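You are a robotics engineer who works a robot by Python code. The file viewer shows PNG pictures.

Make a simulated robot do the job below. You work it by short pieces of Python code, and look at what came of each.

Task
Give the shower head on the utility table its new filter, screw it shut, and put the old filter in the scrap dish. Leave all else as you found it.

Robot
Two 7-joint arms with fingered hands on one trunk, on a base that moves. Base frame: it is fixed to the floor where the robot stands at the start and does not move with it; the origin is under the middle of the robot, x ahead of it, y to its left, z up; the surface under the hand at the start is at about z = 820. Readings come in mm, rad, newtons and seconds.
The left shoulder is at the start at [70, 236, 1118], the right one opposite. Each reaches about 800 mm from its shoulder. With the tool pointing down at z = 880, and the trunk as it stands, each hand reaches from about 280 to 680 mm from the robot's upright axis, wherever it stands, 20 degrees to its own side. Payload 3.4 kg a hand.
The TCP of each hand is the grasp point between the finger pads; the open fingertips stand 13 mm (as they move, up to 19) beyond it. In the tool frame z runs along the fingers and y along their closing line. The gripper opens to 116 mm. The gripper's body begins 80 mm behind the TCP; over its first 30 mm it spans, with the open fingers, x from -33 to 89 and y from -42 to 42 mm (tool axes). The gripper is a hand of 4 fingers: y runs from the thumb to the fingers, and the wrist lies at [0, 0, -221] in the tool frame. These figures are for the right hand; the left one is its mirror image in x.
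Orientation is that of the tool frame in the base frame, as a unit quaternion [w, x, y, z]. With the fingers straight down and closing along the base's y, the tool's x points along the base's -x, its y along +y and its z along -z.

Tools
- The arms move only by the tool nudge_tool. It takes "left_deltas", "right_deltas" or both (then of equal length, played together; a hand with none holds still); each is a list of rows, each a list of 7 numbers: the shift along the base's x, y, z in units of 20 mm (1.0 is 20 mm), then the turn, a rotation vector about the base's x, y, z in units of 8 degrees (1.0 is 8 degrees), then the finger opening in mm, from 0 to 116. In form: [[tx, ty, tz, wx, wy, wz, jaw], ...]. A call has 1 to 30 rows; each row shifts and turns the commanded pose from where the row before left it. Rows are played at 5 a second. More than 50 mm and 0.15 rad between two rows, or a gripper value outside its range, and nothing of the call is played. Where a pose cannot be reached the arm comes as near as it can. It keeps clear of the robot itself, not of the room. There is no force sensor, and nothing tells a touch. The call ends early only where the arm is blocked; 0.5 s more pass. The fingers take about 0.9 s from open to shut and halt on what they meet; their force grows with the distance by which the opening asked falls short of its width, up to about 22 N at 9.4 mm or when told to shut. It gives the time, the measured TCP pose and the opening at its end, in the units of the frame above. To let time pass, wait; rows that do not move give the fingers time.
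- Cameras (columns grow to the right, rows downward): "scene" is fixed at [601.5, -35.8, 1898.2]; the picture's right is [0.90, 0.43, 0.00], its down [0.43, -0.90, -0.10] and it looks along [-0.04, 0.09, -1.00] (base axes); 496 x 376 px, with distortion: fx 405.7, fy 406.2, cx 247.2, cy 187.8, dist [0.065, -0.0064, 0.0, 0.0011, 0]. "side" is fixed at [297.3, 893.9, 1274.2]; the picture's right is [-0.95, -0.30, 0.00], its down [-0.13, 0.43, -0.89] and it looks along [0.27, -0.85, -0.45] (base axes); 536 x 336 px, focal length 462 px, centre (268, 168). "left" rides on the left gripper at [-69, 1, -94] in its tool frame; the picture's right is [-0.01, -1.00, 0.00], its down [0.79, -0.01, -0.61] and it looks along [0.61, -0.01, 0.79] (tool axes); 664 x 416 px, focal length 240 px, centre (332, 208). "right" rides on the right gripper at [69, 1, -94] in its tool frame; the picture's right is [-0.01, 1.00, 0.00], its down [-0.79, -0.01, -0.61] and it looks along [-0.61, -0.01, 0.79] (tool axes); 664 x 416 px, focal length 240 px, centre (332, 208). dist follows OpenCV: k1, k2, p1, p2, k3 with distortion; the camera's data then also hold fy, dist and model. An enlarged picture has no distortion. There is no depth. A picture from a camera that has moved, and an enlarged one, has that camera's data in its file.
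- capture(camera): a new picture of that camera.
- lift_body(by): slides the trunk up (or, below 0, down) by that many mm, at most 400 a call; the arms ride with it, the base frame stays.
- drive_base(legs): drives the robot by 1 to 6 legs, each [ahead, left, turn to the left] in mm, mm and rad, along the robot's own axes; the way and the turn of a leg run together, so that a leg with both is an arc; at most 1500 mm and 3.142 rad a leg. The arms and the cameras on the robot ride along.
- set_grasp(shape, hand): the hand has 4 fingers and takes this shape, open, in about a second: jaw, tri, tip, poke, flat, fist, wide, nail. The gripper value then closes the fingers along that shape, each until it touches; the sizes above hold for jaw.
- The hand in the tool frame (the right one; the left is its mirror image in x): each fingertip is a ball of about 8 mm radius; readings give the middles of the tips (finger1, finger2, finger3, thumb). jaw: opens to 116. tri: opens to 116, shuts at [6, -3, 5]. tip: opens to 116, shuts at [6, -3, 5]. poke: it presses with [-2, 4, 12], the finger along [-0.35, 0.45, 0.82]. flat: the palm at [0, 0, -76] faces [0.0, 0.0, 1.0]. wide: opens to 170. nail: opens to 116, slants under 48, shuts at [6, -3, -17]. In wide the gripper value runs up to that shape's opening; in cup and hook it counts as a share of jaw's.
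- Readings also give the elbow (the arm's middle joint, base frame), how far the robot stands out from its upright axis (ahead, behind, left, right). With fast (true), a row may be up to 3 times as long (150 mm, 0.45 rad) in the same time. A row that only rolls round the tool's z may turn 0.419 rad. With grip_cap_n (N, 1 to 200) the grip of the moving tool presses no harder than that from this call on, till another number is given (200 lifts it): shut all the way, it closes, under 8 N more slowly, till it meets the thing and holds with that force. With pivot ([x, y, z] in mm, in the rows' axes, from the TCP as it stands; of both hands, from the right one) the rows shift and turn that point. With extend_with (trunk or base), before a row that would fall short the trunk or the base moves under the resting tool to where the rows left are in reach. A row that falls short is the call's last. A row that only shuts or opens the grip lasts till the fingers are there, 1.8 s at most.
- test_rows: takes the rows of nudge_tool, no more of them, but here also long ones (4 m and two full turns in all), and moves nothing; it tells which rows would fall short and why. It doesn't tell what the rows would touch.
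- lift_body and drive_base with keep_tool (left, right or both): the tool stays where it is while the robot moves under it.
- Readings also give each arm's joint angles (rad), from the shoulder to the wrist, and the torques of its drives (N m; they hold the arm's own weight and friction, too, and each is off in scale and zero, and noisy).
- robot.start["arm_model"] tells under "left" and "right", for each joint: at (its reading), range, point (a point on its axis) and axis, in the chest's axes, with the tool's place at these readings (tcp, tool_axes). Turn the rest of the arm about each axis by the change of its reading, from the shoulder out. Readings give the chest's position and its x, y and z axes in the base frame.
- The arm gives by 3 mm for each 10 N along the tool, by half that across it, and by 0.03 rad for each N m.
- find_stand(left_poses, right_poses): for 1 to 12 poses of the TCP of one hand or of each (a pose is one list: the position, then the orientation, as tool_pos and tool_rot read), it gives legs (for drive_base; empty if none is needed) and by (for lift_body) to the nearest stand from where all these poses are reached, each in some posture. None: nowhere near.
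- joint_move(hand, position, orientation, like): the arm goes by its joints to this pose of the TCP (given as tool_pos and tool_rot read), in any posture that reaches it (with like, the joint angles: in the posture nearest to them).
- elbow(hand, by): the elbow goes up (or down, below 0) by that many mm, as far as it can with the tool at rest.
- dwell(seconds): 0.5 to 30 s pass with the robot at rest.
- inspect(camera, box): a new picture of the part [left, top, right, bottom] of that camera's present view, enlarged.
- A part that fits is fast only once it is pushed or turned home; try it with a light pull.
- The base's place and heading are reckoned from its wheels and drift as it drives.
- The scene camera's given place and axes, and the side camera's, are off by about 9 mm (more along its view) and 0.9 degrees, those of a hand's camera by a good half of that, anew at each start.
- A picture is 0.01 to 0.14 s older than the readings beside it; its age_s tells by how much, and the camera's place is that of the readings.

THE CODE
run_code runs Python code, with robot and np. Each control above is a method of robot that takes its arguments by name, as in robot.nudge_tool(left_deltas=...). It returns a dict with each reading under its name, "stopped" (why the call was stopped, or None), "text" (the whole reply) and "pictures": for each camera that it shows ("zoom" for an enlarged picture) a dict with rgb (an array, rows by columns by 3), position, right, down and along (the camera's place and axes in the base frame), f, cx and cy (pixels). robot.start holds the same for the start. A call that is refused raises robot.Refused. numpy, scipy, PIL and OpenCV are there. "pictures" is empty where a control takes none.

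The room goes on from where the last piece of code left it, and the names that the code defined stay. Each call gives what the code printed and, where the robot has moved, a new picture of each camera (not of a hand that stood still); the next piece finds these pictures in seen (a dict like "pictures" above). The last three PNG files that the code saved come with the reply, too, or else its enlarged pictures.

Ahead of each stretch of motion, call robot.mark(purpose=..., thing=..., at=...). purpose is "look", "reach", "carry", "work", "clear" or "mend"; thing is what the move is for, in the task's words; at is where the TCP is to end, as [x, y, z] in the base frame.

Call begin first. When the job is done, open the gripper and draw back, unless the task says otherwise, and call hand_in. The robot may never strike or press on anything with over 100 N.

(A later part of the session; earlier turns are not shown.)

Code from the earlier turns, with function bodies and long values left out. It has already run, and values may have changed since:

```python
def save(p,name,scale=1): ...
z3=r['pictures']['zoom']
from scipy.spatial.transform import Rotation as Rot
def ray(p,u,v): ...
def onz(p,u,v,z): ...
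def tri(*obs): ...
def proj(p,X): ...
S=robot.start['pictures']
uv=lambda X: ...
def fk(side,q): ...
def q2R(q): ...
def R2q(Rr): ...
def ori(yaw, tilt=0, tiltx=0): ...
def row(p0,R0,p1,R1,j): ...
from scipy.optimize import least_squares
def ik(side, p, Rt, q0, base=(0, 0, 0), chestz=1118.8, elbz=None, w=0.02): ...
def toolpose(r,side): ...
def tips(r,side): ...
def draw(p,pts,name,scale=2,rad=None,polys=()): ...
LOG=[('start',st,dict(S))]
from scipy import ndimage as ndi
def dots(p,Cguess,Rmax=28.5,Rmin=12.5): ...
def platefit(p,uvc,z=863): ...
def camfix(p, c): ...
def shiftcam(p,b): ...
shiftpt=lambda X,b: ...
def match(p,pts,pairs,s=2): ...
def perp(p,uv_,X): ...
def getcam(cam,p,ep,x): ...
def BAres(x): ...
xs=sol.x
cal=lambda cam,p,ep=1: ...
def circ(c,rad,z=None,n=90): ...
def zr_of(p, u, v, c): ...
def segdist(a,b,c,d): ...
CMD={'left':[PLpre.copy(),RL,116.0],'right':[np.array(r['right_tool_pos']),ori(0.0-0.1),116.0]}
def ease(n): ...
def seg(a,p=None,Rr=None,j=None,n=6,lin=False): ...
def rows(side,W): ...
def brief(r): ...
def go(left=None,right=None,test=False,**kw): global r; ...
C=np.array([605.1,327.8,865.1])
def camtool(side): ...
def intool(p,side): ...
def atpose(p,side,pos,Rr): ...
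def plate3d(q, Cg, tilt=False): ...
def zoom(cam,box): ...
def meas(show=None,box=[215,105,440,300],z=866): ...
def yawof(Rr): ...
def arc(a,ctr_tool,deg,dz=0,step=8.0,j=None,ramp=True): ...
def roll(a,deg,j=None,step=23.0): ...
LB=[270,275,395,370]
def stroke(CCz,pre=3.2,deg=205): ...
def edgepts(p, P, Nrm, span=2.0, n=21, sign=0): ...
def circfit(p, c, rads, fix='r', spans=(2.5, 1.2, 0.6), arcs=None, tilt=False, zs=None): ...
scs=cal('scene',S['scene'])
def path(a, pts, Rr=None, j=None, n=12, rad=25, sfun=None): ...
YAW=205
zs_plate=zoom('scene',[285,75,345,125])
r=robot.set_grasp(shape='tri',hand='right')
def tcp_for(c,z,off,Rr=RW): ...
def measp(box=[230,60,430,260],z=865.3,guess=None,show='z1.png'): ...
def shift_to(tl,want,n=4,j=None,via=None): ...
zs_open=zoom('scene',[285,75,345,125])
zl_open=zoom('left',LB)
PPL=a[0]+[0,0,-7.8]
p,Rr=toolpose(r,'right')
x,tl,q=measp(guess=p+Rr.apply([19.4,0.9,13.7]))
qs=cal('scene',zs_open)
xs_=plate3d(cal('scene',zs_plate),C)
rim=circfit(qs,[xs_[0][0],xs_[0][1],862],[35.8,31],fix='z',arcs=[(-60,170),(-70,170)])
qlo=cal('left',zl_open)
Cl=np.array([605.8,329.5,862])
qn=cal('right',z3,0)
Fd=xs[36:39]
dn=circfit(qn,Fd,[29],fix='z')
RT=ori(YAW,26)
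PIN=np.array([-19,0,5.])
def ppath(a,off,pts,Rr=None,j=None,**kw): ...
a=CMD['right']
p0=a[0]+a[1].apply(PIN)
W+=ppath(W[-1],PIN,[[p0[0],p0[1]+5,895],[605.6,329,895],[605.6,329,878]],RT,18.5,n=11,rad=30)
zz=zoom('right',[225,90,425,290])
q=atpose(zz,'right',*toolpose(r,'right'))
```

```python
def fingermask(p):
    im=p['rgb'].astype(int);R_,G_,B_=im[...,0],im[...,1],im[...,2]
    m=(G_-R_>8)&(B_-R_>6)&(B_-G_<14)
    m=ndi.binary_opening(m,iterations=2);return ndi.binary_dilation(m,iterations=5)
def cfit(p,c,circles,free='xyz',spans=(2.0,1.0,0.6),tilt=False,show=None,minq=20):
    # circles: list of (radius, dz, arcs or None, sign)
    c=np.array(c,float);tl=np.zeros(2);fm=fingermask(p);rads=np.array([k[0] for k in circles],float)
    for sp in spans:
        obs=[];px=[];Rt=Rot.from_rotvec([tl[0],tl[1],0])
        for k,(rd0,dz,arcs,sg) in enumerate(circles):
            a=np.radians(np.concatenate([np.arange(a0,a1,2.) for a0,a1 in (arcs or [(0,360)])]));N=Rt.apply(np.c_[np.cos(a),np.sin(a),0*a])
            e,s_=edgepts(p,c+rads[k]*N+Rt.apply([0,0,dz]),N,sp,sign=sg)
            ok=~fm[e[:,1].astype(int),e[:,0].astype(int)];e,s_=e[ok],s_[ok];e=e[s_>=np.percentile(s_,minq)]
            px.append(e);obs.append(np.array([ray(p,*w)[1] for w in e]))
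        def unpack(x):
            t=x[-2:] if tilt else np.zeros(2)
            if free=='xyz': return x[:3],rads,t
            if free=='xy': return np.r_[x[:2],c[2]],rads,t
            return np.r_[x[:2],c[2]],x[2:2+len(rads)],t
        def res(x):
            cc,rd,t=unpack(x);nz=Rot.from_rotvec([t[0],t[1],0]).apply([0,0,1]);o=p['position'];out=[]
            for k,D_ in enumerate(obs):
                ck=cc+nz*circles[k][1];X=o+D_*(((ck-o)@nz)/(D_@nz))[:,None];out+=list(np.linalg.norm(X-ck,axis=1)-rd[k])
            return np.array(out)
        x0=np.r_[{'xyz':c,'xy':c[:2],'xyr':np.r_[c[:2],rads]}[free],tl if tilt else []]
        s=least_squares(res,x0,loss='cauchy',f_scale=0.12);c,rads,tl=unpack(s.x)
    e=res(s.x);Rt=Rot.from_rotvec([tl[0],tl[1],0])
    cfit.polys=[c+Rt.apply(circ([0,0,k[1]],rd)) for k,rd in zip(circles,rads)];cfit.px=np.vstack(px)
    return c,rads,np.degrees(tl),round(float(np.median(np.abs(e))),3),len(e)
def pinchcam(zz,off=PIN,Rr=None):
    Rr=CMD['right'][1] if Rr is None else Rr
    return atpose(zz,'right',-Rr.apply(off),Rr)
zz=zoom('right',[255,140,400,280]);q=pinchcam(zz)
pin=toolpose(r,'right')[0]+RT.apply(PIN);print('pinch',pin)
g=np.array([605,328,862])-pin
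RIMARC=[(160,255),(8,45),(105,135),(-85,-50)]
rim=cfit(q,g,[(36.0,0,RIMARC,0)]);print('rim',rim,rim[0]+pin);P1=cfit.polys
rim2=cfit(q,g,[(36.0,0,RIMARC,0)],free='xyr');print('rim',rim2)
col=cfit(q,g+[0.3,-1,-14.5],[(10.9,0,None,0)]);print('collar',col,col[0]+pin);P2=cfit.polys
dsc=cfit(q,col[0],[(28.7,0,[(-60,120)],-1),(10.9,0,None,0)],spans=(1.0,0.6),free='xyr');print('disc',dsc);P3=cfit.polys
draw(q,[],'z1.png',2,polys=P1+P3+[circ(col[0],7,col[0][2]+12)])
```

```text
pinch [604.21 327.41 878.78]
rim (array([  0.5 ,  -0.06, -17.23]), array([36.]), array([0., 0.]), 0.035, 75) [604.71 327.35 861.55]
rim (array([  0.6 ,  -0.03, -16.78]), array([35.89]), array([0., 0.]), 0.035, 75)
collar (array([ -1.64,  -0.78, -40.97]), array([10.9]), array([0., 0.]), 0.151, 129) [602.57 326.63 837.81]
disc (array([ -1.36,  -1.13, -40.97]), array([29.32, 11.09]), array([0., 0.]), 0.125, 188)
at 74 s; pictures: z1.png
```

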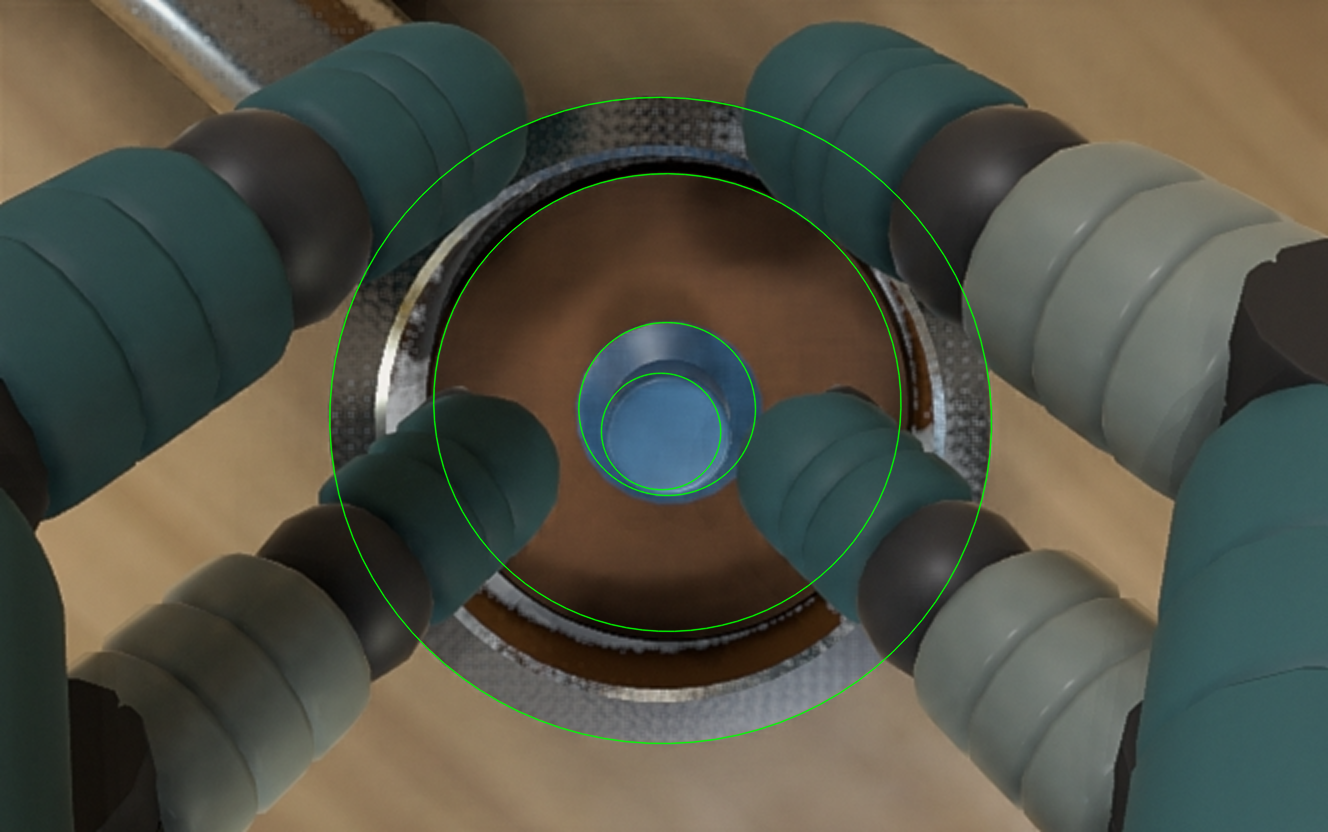

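```python
def bluepic(p):
    im=p['rgb'].astype(float);b=np.clip((im[...,2]-im[...,0])/(im.sum(2)+30)*600+128,0,255);q=dict(p);q['rgb']=np.repeat(b[...,None],3,2).astype(np.uint8);return q
def filt(q,g,arcs=None,free='xyz',spans=(2.5,1.2,0.6)):
    return cfit(bluepic(q),g,[(10.9,0,arcs,-1)],free=free,spans=spans)
col=filt(q,g+[0.3,-1,-14.5],[(-40,280)]);print(col,col[0]-rim[0]);P2=cfit.polys
for dz in (-13,-14.5,-16): print(dz,filt(q,rim[0]+[0.3,-1,dz],[(-40,280)],free='xyr')[:2],cfit(q,rim[0]+[0.3,-1,dz],[(28.7,0,[(-10,110),(175,240)],-1)],spans=(1.2,0.6),free='xyr')[:2])
lr=circfit(qlo,Cl,[35.8],spans=(4,2,1,0.6))[0]
o,d=ray(qlo,660/2,561/2);t=((lr-o)[:2]@d[:2])/(d[:2]@d[:2]);print('knob top vs rim (left cam)',o+d*t-lr)
draw(q,[],'z1.png',2,polys=P1+P2+[circ(col[0],7,col[0][2]+12),circ(col[0],28.7)])
```

```text
(array([  0.63,  -0.86, -29.16]), array([10.9]), array([0., 0.]), 0.039, 128) [  0.13  -0.79 -11.93]
-13 (array([  0.42,  -0.93, -30.23]), array([10.97])) (array([  0.03,  -1.34, -30.23]), array([28.57]))
-14.5 (array([  0.11,  -1.03, -31.73]), array([11.07])) (array([ -0.28,  -1.44, -31.73]), array([28.83]))
-16 (array([ -0.19,  -1.14, -33.23]), array([11.17])) (array([ -0.09,  -1.05, -33.23]), array([28.46]))
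knob top vs rim (left cam) [ 0.26 -0.08 -0.74]
at 74 s; pictures: z1.png
```

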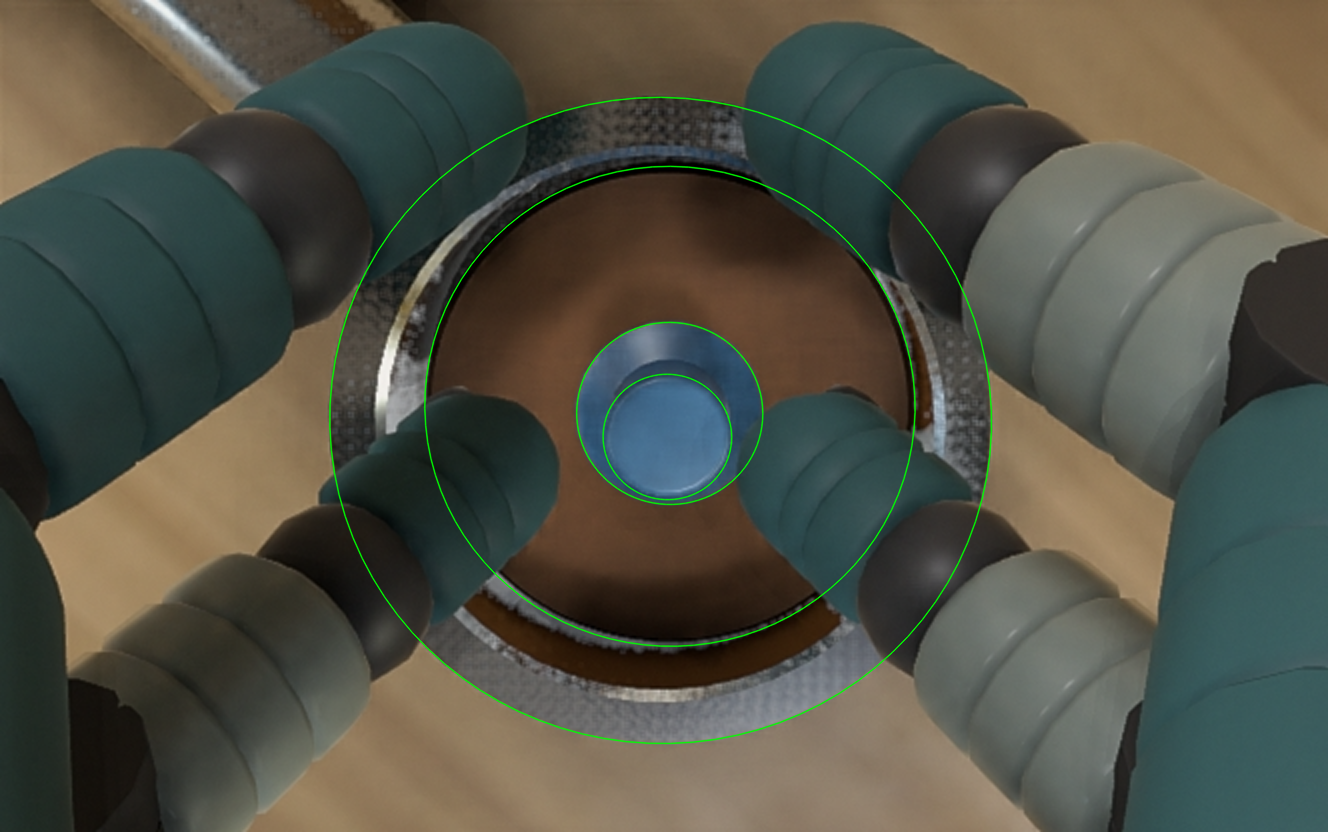

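```python
a=CMD['right']
W=seg(a,a[0]+[0.55,-0.95,-8],n=2,lin=True);W+=seg(W[-1],a[0]+[0.55,-0.95,-20.8],n=4)
go(right=W)
print(r['right_fingertips'])
FB=[255,150,400,290]
def measf(g=(0,0,-9),rimg=None,show='z1.png',arcs=[(-25,75),(160,250)]):
    zz=zoom('right',FB);q=pinchcam(zz);polys=[]
    col=filt(q,np.array(g,float),arcs,spans=(2.5,1.2,0.6));polys+=cfit.polys;print('filter top rel pinch',col[0],col[3:]);rim=None
    if rimg is not None:
        rim=cfit(q,np.array(rimg,float),[(36.0,0,RIMARC,0)]);polys+=cfit.polys;print('rim rel pinch',rim[0],rim[3:]);rim=rim[0]
    if show: draw(q,[],show,2,polys=polys+[circ(col[0],7,col[0][2]+12),circ(col[0],28.5)])
    return col[0],rim,zz
c0,rim0,zz=measf((0,0,-9.2),(0,0.8,3.6))
save(zoom('left',LB),'z2.png',1.5)
```

```text
t 76.1 stopped None
left [647.2 454.1 837.7] err [-0.26 -0.5  -0.8 ] roterr [-0.6   0.05  0.1 ] w 18.5 q [1.651, 0.707, -1.874, 1.456, 1.834, -1.255, -2.777] tq [13.24, -0.59, 6.53, -0.97, -0.11, -0.03, -0.05]
right [618.1 333.9 871. ] err [-1.54 -0.44  0.98] roterr [ 0.04  0.1  -0.1 ] w 17.6 q [1.459, 0.26, -1.597, 1.698, -2.08, 1.295, -0.503] tq [16.79, -1.43, 7.65, 1.27, -0.1, -0.1, -0.2]
[[18.7, 17.2, 5.6], [-18.4, 16.7, 4.4], [-18.9, -17.3, 3.7], [18.6, -17.0, 4.0]]
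filter top rel pinch [-0.63  0.08 -8.82] (0.032, 76)
rim rel pinch [-0.33  1.22  3.35] (0.038, 77)
at 76 s; pictures: scene, right, side, z1.png, z2.png
```

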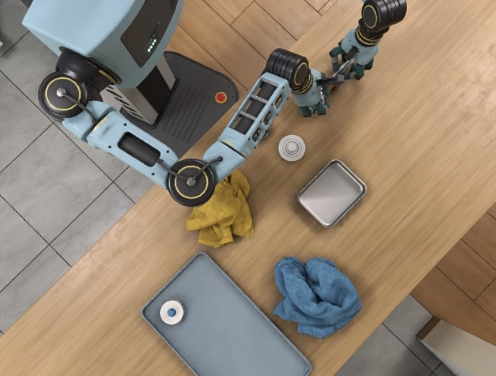

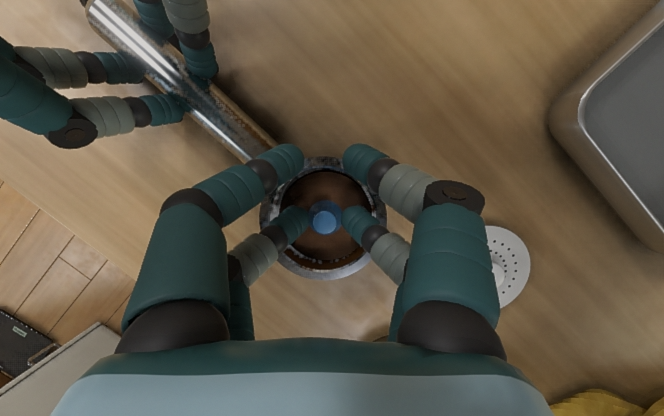

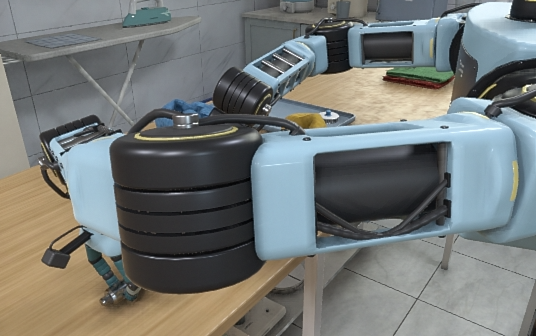

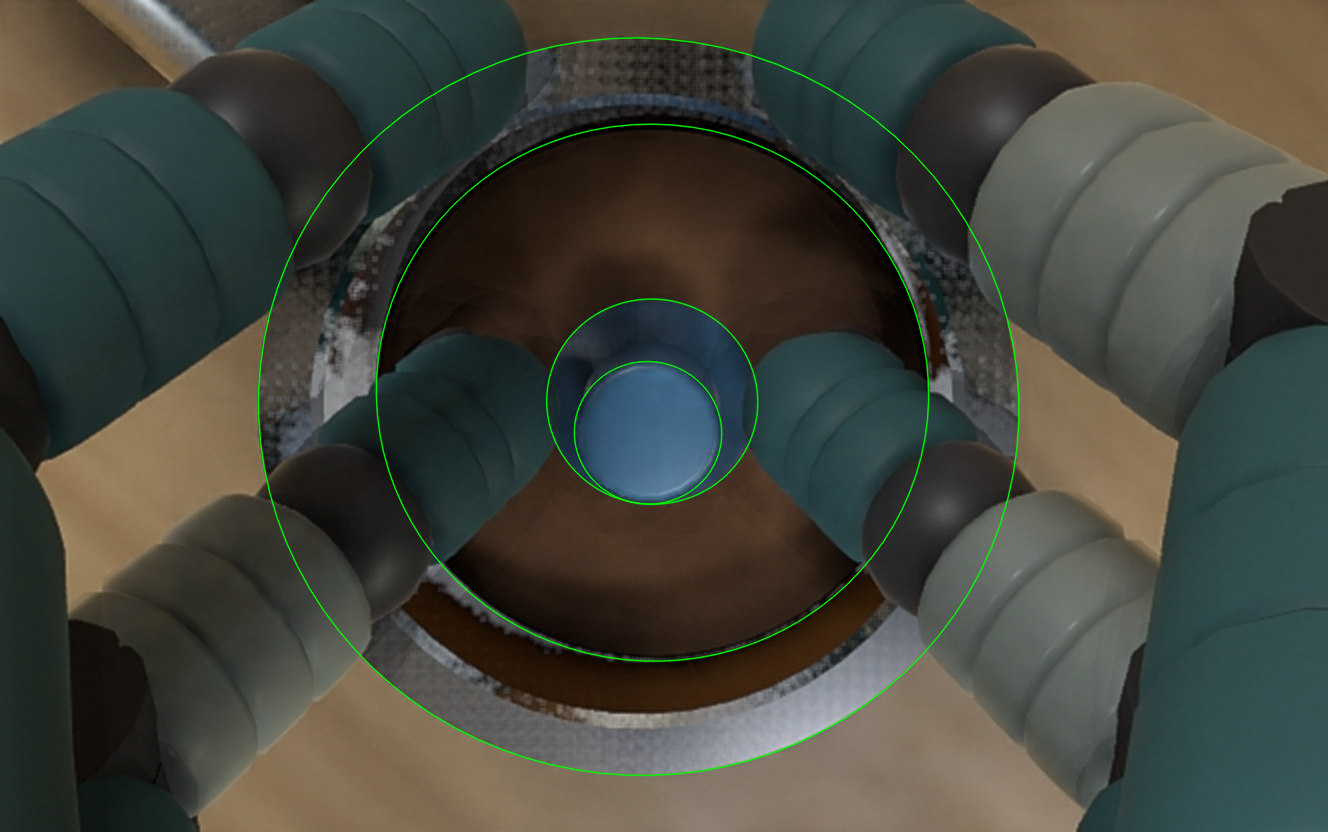

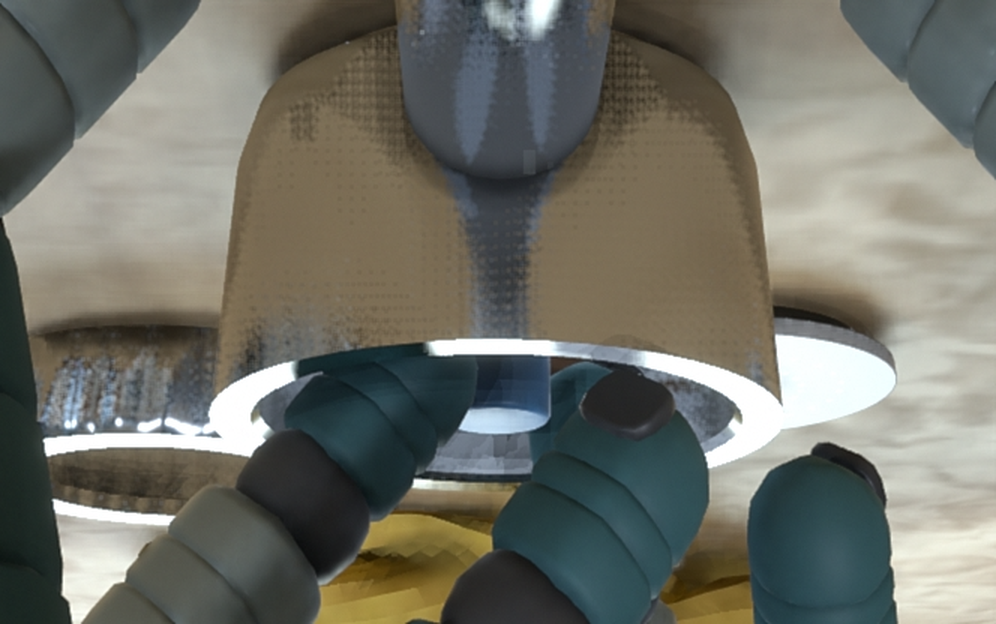

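```python
a=CMD['right'];OLD_PICK=(a[0].copy(),toolpose(r,'right'),c0.copy(),rim0.copy())
go(right=[[a[0],a[1],0]]*4,grip_cap_n=8)
print(r['right_fingertips'])
c1,rim1,zz=measf(c0,rim0,show='z2.png')
robot.mark(purpose='carry',thing='old filter',at=(np.array([750,135,846])-RT.apply(PIN)).tolist())
go(right=seg(CMD['right'],a[0]+[0,0,10],n=3,lin=True))
print(r['right_fingertips'])
c2,rim2,zz=measf(c1,rim0-[0,0,10])
```

```text
t 77.7 stopped None
left [647.3 454.  837.8] err [-0.16 -0.6  -0.7 ] roterr [-0.6   0.05  0.1 ] w 18.5 q [1.651, 0.707, -1.874, 1.454, 1.834, -1.255, -2.777] tq [13.39, 0.18, 6.36, -0.68, -0.15, -0.04, -0.02]
right [618.1 334.2 870.9] err [-1.54 -0.14  0.88] roterr [ 0.07 -0.04 -0.08] w 2.8 q [1.459, 0.26, -1.597, 1.696, -2.08, 1.295, -0.504] tq [16.86, -0.1, 7.73, 1.78, -0.26, -0.02, -0.15]
[[18.2, 6.7, 4.6], [-18.6, 12.9, 3.8], [-18.7, -11.7, 3.4], [18.2, -5.6, 3.7]]
filter top rel pinch [-0.51 -0.31 -8.63] (0.027, 76)
rim rel pinch [-0.24  0.94  3.56] (0.039, 61)
t 79.1 stopped None
left [647.4 454.  837.9] err [-0.06 -0.6  -0.6 ] roterr [-0.6   0.05  0.1 ] w 18.5 q [1.651, 0.707, -1.874, 1.456, 1.834, -1.255, -2.777] tq [13.01, -0.24, 6.03, -0.98, -0.27, -0.15, -0.01]
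right [619.5 333.5 879. ] err [-0.14 -0.84 -1.02] roterr [-0.04 -0.06 -0.11] w 2.5 q [1.473, 0.264, -1.585, 1.707, -2.066, 1.309, -0.506] tq [19.8, 0.54, 9.29, 1.07, -0.48, -0.03, -0.19]
[[18.2, 6.7, 4.6], [-19.2, 12.2, 5.3], [-18.7, -11.7, 3.4], [18.2, -5.6, 3.7]]
filter top rel pinch [-0.21  0.16 -9.76] (0.067, 76)
rim rel pinch [ 0.06  1.55 -4.85] (0.038, 61)
at 79 s; pictures: scene, right, side, z2.png, z1.png
```

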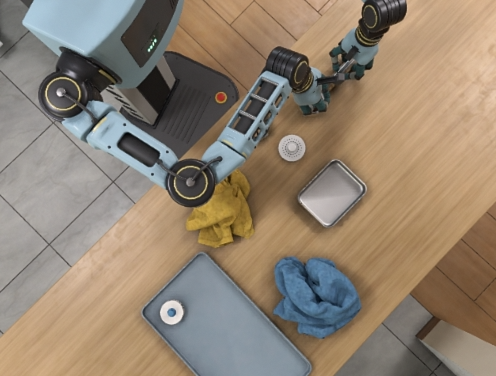

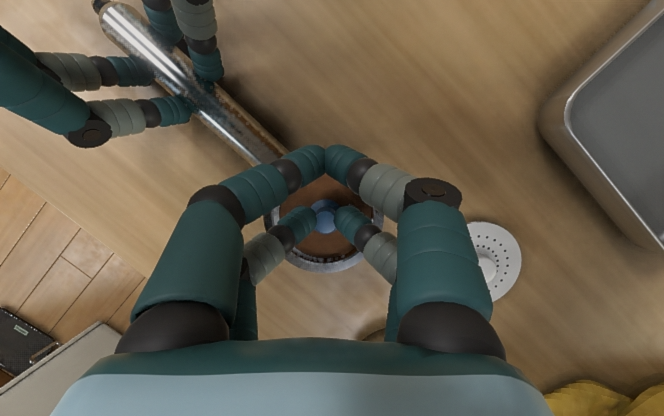

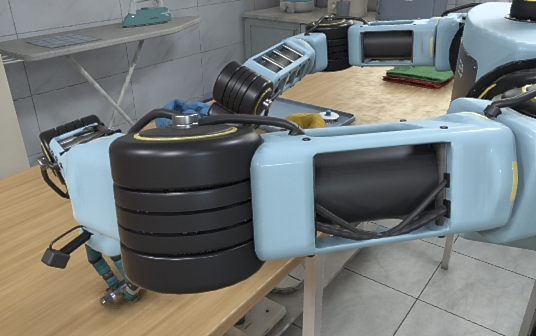

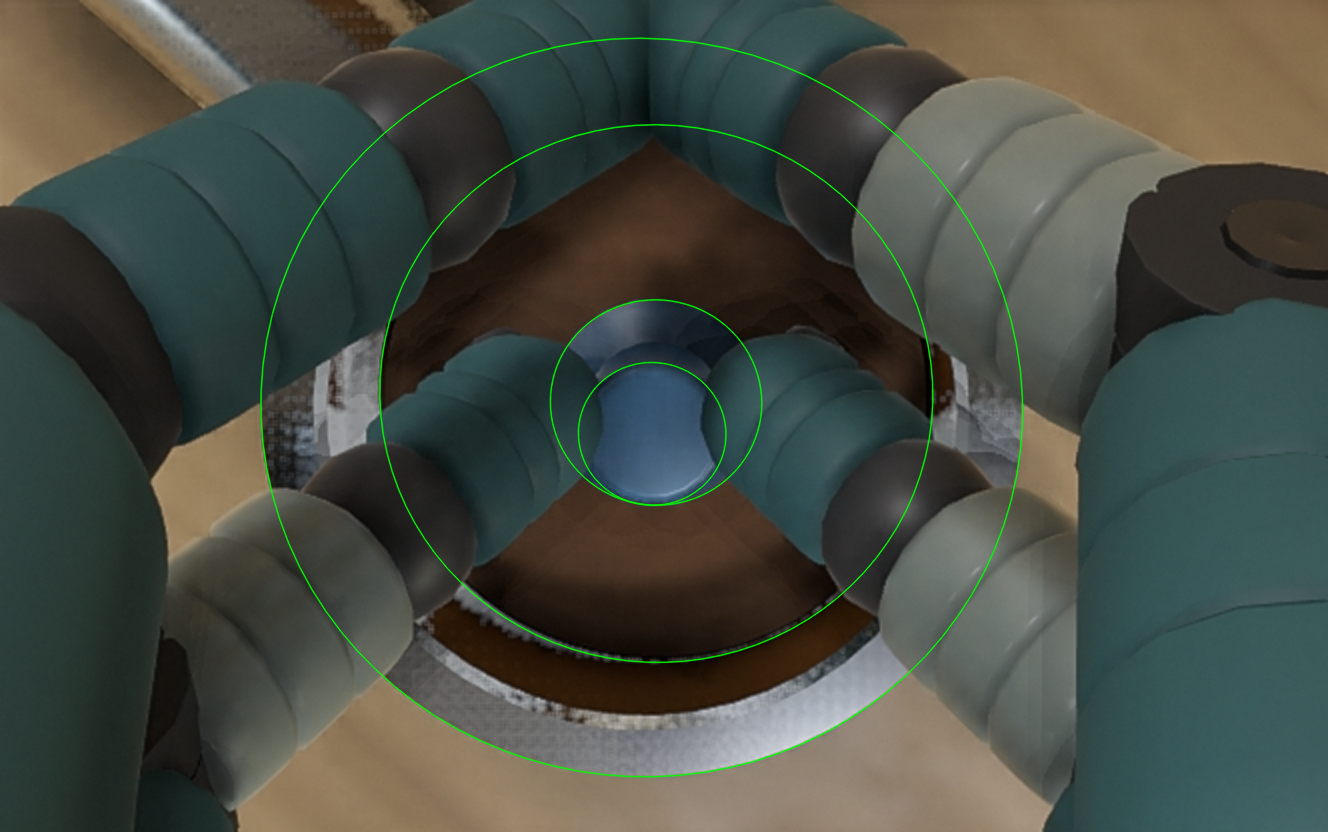

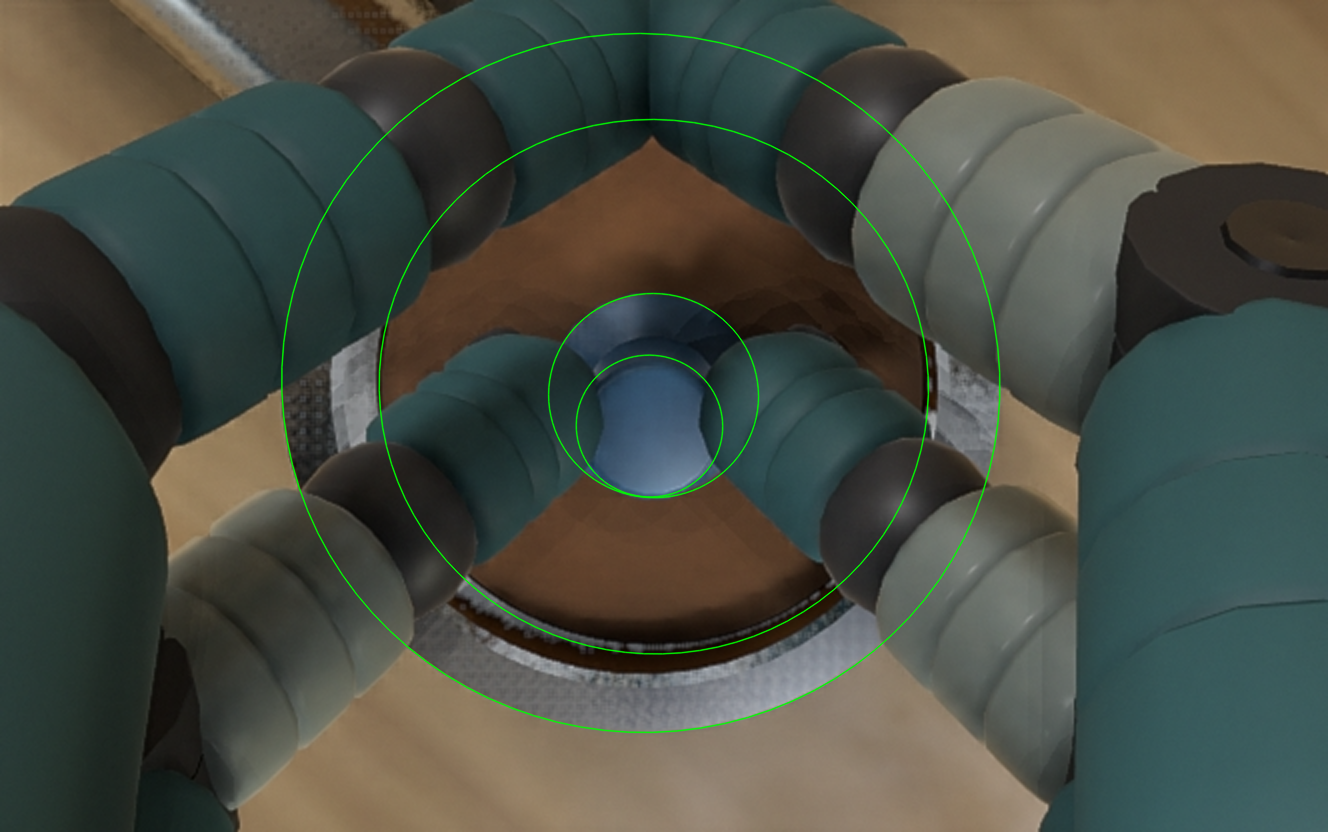

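```python
a=CMD['right']
W=seg(a,a[0]+[0.3,1.3,3],n=1,lin=True);W+=seg(W[-1],a[0]+[0.3,1.3,27],n=5)
go(right=W)
print(r['right_fingertips'])
c3,rim3,zz=measf(c2,rim2-[0.3,1.3,27])
save(zoom('left',[260,275,405,400]),'z2.png',2)
```

```text
t 80.6 stopped None
left [647.4 454.  837.8] err [-0.06 -0.6  -0.7 ] roterr [-0.6   0.05  0.1 ] w 18.5 q [1.651, 0.707, -1.874, 1.456, 1.834, -1.255, -2.777] tq [13.24, -0.19, 6.21, -0.81, -0.19, -0.03, -0.02]
right [619.3 334.5 907.8] err [-0.64 -1.14  0.78] roterr [-0.18 -0.09 -0.03] w 2.5 q [1.513, 0.257, -1.546, 1.707, -2.018, 1.353, -0.52] tq [19.81, -1.09, 9.76, 1.47, -0.42, -0.2, -0.15]
[[18.2, 6.7, 4.6], [-19.2, 12.2, 5.3], [-18.7, -11.7, 3.4], [18.2, -5.6, 3.7]]
filter top rel pinch [-0.34 -0.08 -9.34] (0.041, 76)
rim rel pinch [ -2.66  -1.09 -33.51] (0.177, 60)
at 81 s; pictures: scene, right, side, z1.png, z2.png
```

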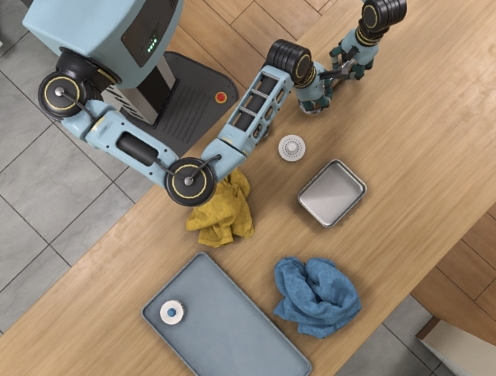

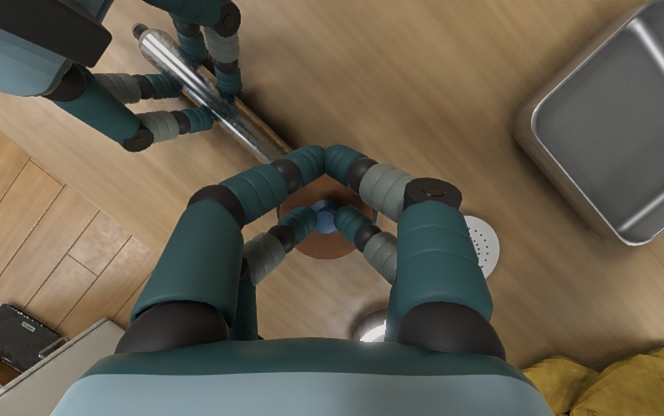

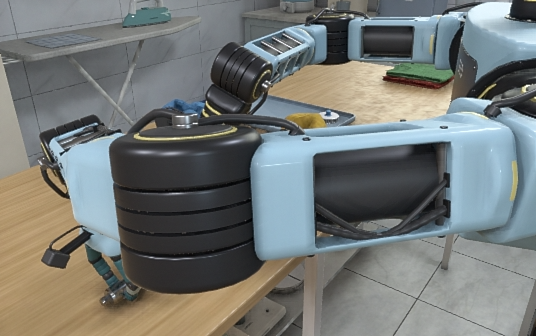

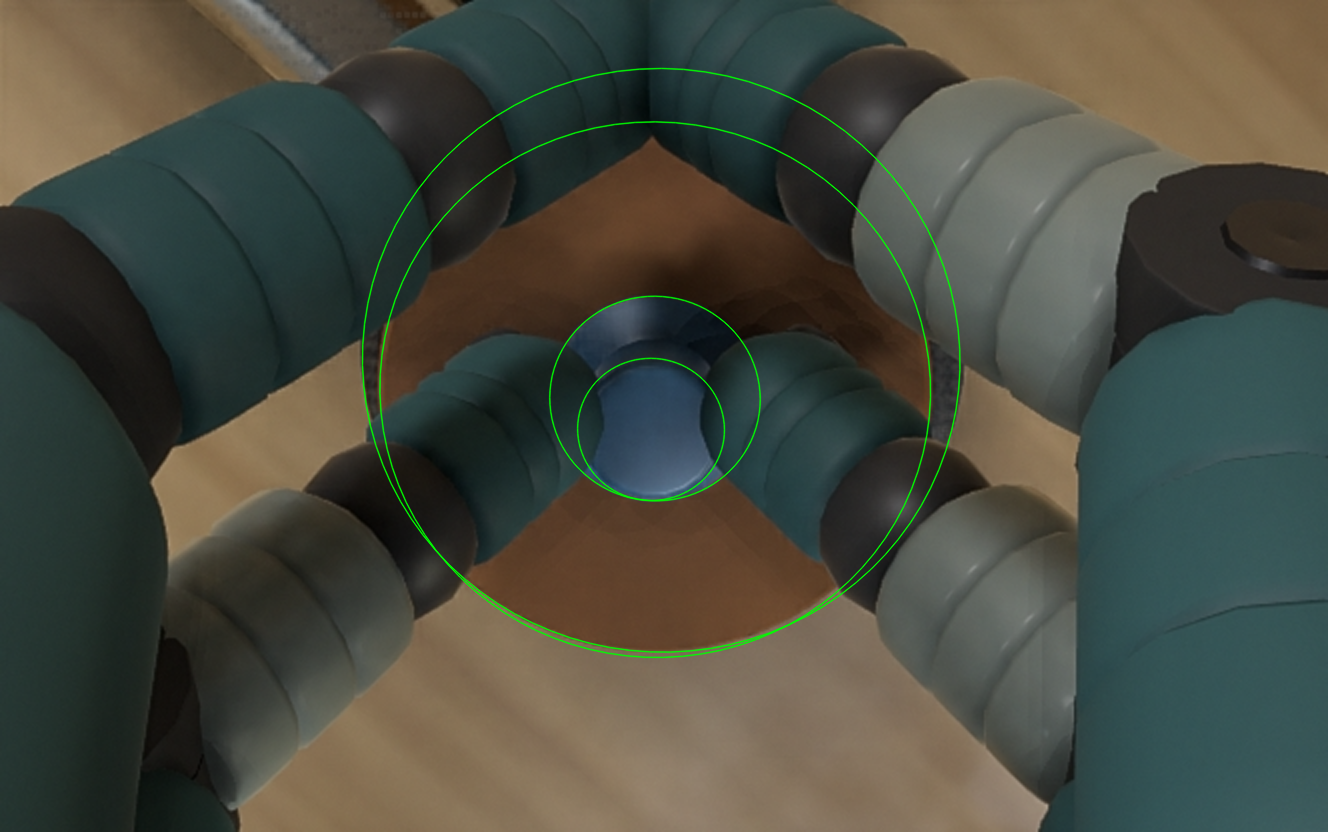

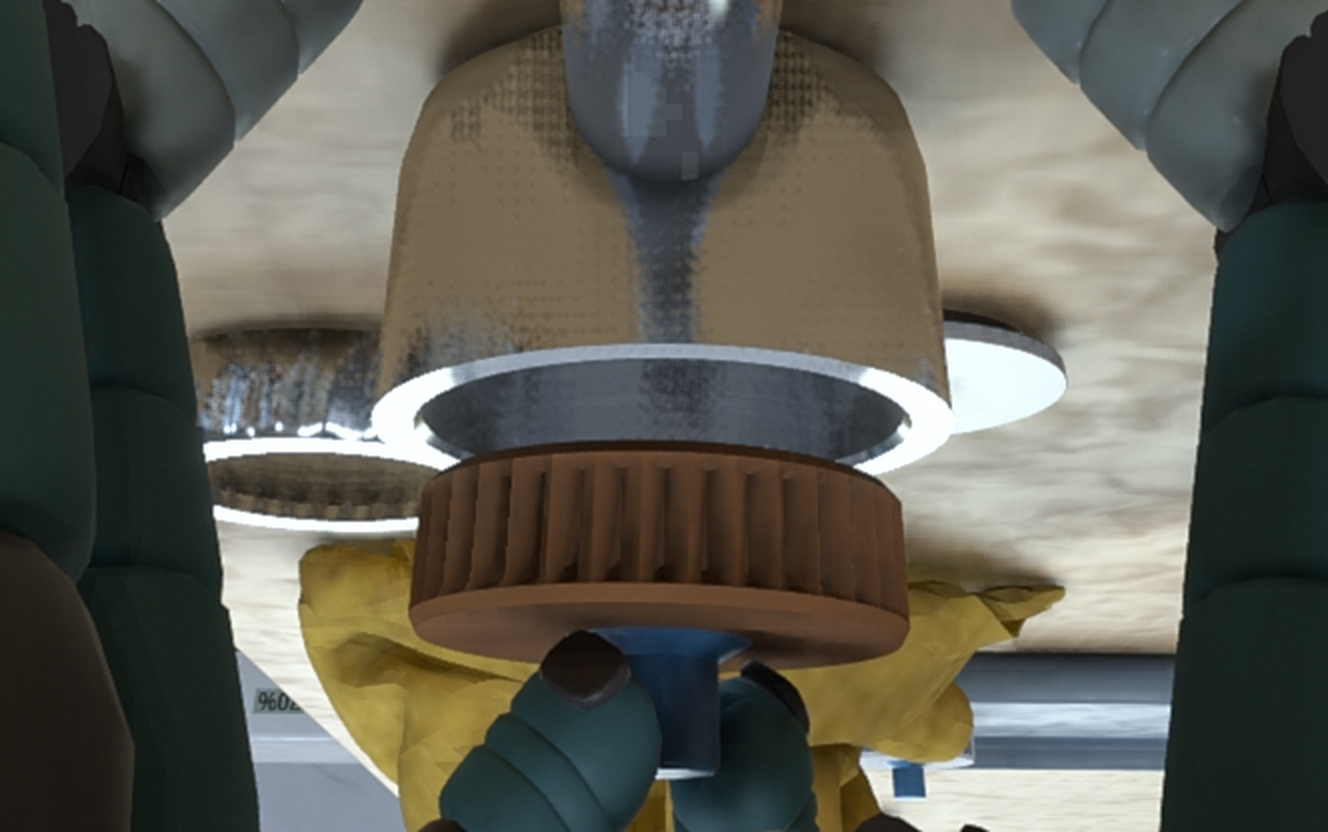

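```python
a=CMD['right'];p0=a[0]+RT.apply(PIN)
DC=np.array([751,136,846.8])
W=ppath(a,PIN,[[p0[0]+15,p0[1]-20,906],[DC[0],DC[1],903],DC+[0,0,7]],n=12,rad=35)
W+=seg(W[-1],DC-RT.apply(PIN),n=2,lin=True)
print([np.round(w[0]+w[1].apply(PIN)) for w in W])
go(right=W,test=True)
go(right=W)
c4,_,zz=measf(c3)
```

```text
[array([611., 323., 898.]), array([621., 310., 903.]), array([635., 292., 905.]), array([651., 269., 905.]), array([670., 245., 905.]), array([689., 219., 904.]), array([709., 192., 904.]), array([727., 168., 904.]), array([743., 146., 898.]), array([751., 136., 880.]), array([751., 136., 863.]), array([751., 136., 854.]), array([751., 136., 850.]), array([751., 136., 847.])]
every row is in reach
right fingertips at the last pose, as now bent (base frame): [[784.0, 143.0, 864.0], [755.0, 124.0, 847.0], [745.0, 145.0, 847.0], [779.0, 154.0, 864.0]]
t 83.7 stopped None
left [647.1 453.8 838.3] err [-0.36 -0.8  -0.2 ] roterr [-0.53 -0.04  0.11] w 18.5 q [1.651, 0.709, -1.874, 1.457, 1.834, -1.255, -2.777] tq [12.48, -1.04, 6.37, -0.44, 0.07, 0.07, -0.03]
right [763.7 140.5 861.7] err [-0.79 -1.79  2.08] roterr [-0.13 -0.19 -0.14] w 2.5 q [1.405, 0.572, -1.496, 1.33, -1.861, 1.093, -1.211] tq [16.72, -0.76, 6.58, 1.9, -0.01, -0.09, -0.17]
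filter top rel pinch [-0.3  -0.19 -8.33] (0.044, 76)
at 84 s; pictures: scene, right, side, z1.png
```

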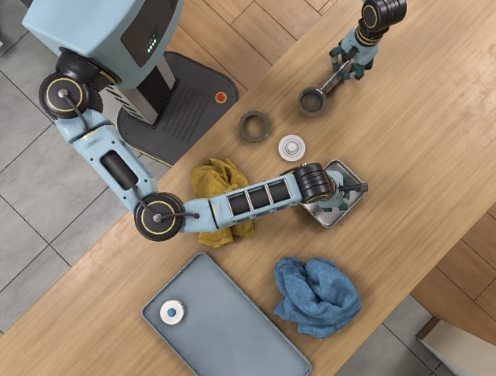

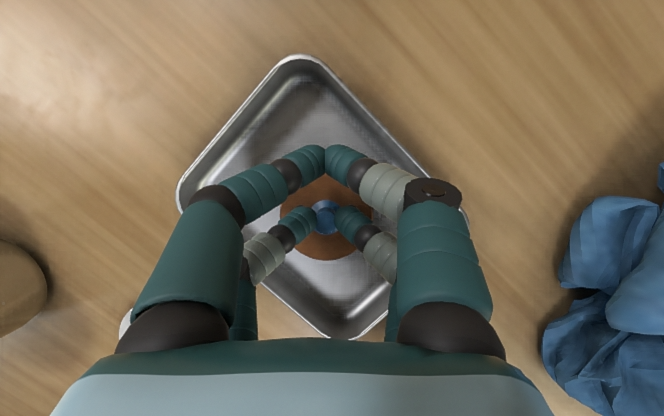

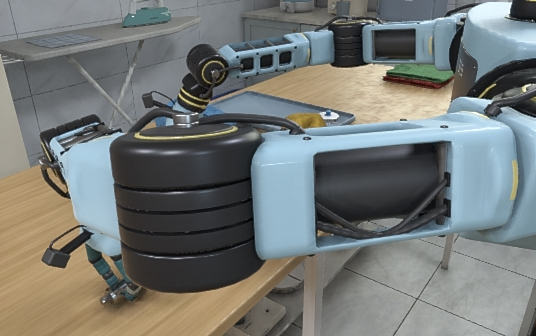

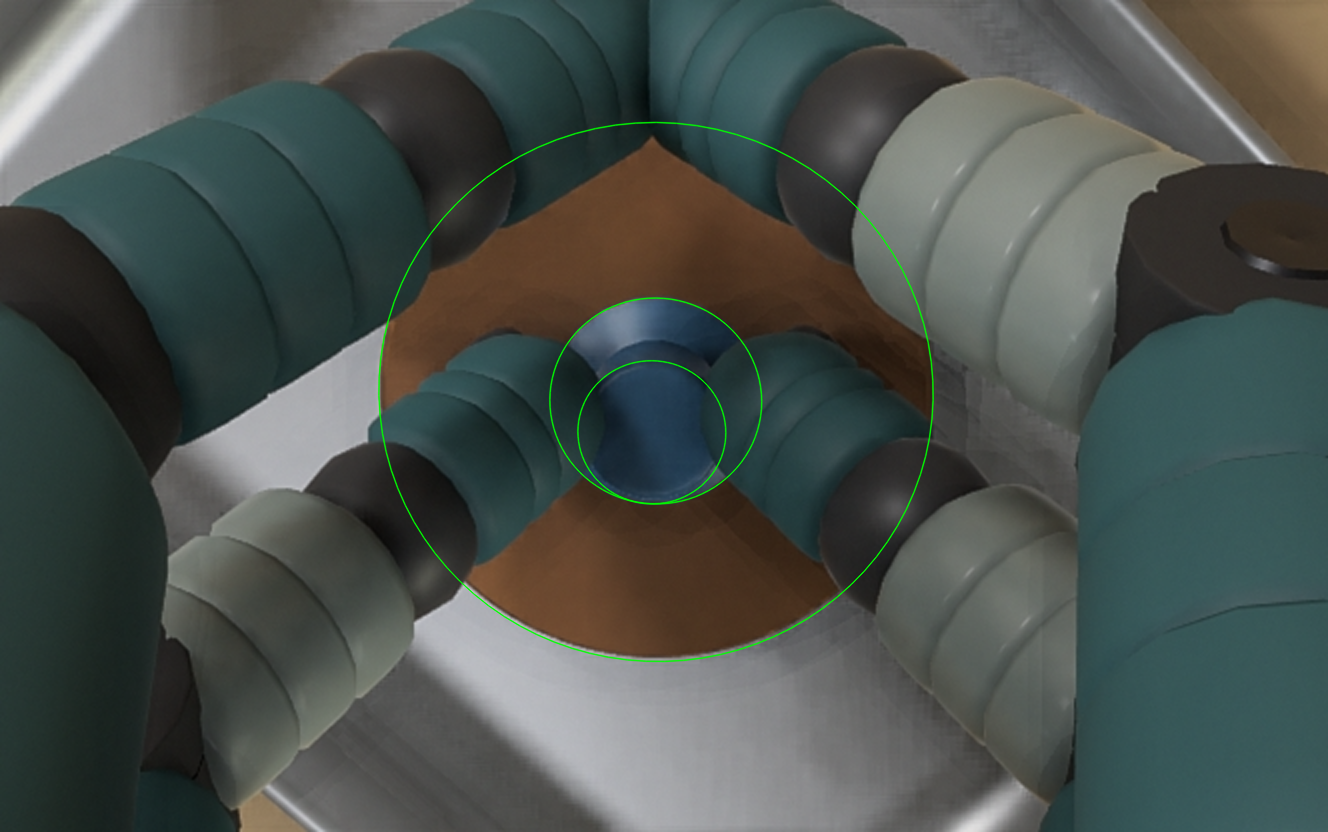

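```python
zs_empty=zoom('scene',[285,75,345,125]);save(zs_empty,'z2.png',2)
sdc=cal('side',S['side']);sd1=cal('side',LOG[1][2]['side'])
o,d=ray(sd1,305,114)
print('yellow top ray',[o+d*(y-o[1])/d[1] for y in (40,0,-40,-80)])
o,d=ray(sdc,178,100)
print('blue top ray',[o+d*(y-o[1])/d[1] for y in (-40,-100,-160)])
for w in [(690,660),(685,785),(750,835),(720,645)]: print('blue',onz(scs,w[0]/2.5,w[1]/2.5,840))
a=CMD['right'];p0=a[0]+RT.apply(PIN)
NF=np.array([513.5,-306.5,846.5])
W0=[[a[0],a[1],28]]
W=seg(W0[-1],a[0]+[0,0,16],n=2,lin=True)
W+=ppath(W[-1],PIN,[[p0[0]-8,p0[1]-15,935],[645,-60,965],[NF[0]+8,NF[1]+15,945],NF+[0,0,28]],n=19,rad=60,j=26)
print([np.round(w[0]+w[1].apply(PIN)) for w in W])
go(right=W0+W,test=True)
```

```text
yellow top ray [array([497.27,  40.  , 960.99]), array([506.61,   0.  , 946.38]), array([515.96, -40.  , 931.78]), array([525.31, -80.  , 917.17])]
blue top ray [array([823.18, -40.  , 935.12]), array([ 857.02, -100.  ,  913.43]), array([ 890.86, -160.  ,  891.73])]
blue [697.52 -87.67 840.  ]
blue [ 744.18 -200.04  840.  ]
blue [ 821.5  -215.14  840.  ]
blue [718.48 -61.14 840.  ]
[array([751., 136., 855.]), array([751., 136., 863.]), array([750., 134., 873.]), array([748., 131., 889.]), array([744., 123., 911.]), array([734., 105., 930.]), array([719.,  77., 942.]), array([702.,  45., 948.]), array([683.,  11., 953.]), array([663., -26., 959.]), array([643., -64., 962.]), array([ 622., -102.,  961.]), array([ 602., -141.,  958.]), array([ 582., -177.,  955.]), array([ 564., -213.,  952.]), array([ 546., -245.,  949.]), array([ 531., -273.,  940.]), array([ 521., -293.,  922.]), array([ 516., -301.,  901.]), array([ 515., -304.,  884.]), array([ 514., -306.,  874.])]
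every row is in reach
right fingertips at the last pose, as now bent (base frame): [[546.0, -300.0, 892.0], [518.0, -319.0, 874.0], [507.0, -297.0, 875.0], [541.0, -289.0, 892.0]]
at 84 s; pictures: scene, side, z2.png
```

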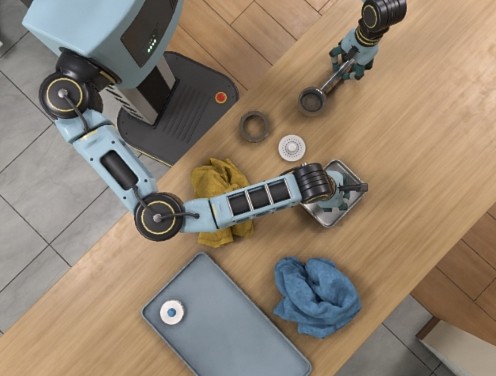

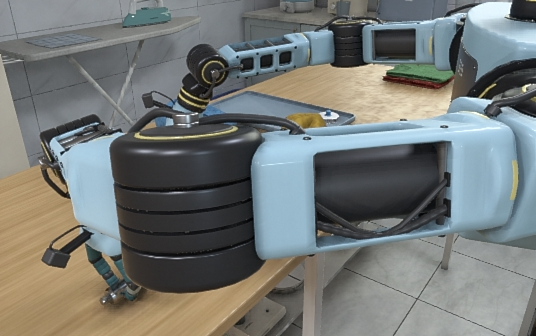

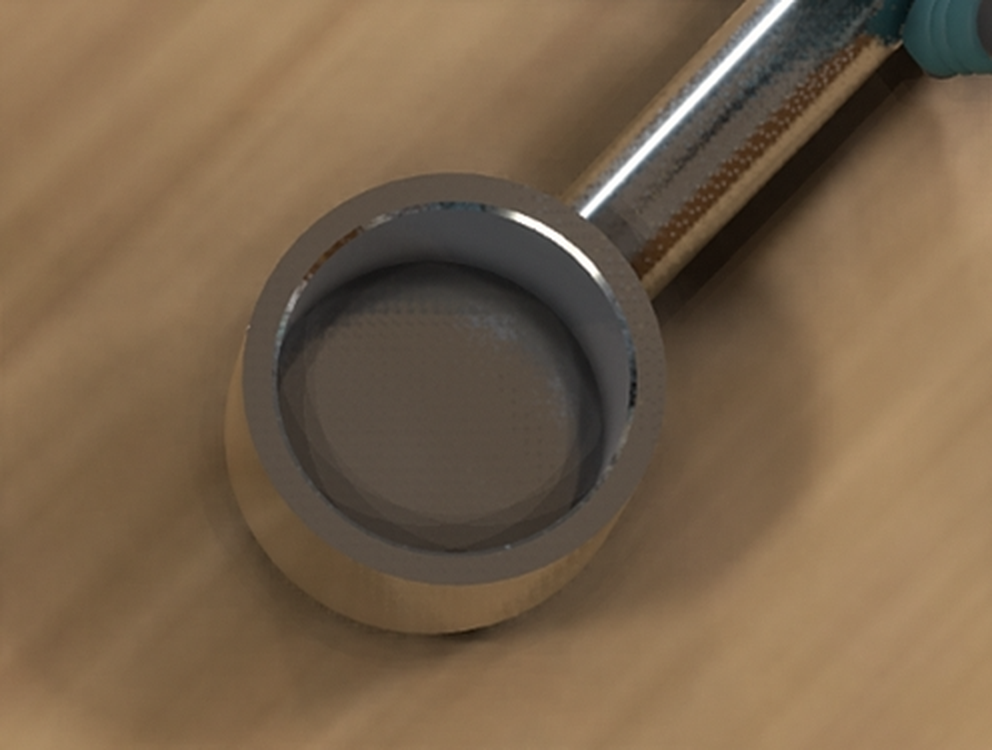

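```python
robot.mark(purpose='clear',thing='old filter',at=(a[0]+[0,0,40]).tolist())
go(right=W0)
robot.mark(purpose='reach',thing='new filter',at=(NF-RT.apply(PIN)).tolist())
go(right=W)
print(r['right_fingertips'])
zz=zoom('right',[255,140,400,280]);q=pinchcam(zz)
pin=toolpose(r,'right')[0]+RT.apply(PIN)
g=np.array([513.5,-306.5,837.4])-pin
col=filt(q,g,[(-40,280)],spans=(5,2.5,1.2,0.6));print(col,col[0]+pin);P2=cfit.polys
draw(q,[],'z1.png',2,polys=P2+[circ(col[0],7,col[0][2]+12),circ(col[0],28.5)])
```

```text
t 84.9 stopped None
left [645.9 453.9 839.3] err [-1.56 -0.7   0.8 ] roterr [-0.52 -0.04  0.2 ] w 18.5 q [1.651, 0.707, -1.874, 1.454, 1.834, -1.255, -2.777] tq [12.97, -0.81, 6.28, -0.6, -0.03, 0.0, -0.02]
right [763.5 140.9 861.3] err [-0.99 -1.39  1.68] roterr [-0.04 -0.17 -0.01] w 29.1 q [1.405, 0.571, -1.496, 1.326, -1.861, 1.093, -1.213] tq [16.24, -0.26, 5.98, 1.32, -0.11, -0.01, -0.17]
t 90.6 stopped None
left [646.7 452.5 838.4] err [-0.76 -2.1  -0.1 ] roterr [-0.44  0.02  0.1 ] w 18.5 q [1.653, 0.705, -1.873, 1.45, 1.838, -1.258, -2.78] tq [13.07, -0.55, 6.39, -0.37, 0.04, 0.0, -0.03]
right [ 526.8 -299.1  885.6] err [-0.19  1.11 -1.72] roterr [-0.04 -0.17 -0.01] w 26.2 q [1.349, 1.812, -1.494, 1.553, -1.194, 1.094, -2.368] tq [6.13, 3.25, 9.74, 0.97, 0.01, -0.33, -0.07]
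[[18.8, 20.8, 4.6], [-19.1, 20.7, 4.0], [-19.0, -20.9, 4.1], [19.1, -21.4, 5.1]]
(array([  1.21,   0.86, -35.95]), array([10.9]), array([0., 0.]), 0.037, 128) [ 514.52 -304.53  836.82]
at 91 s; pictures: scene, right, side, z1.png
```

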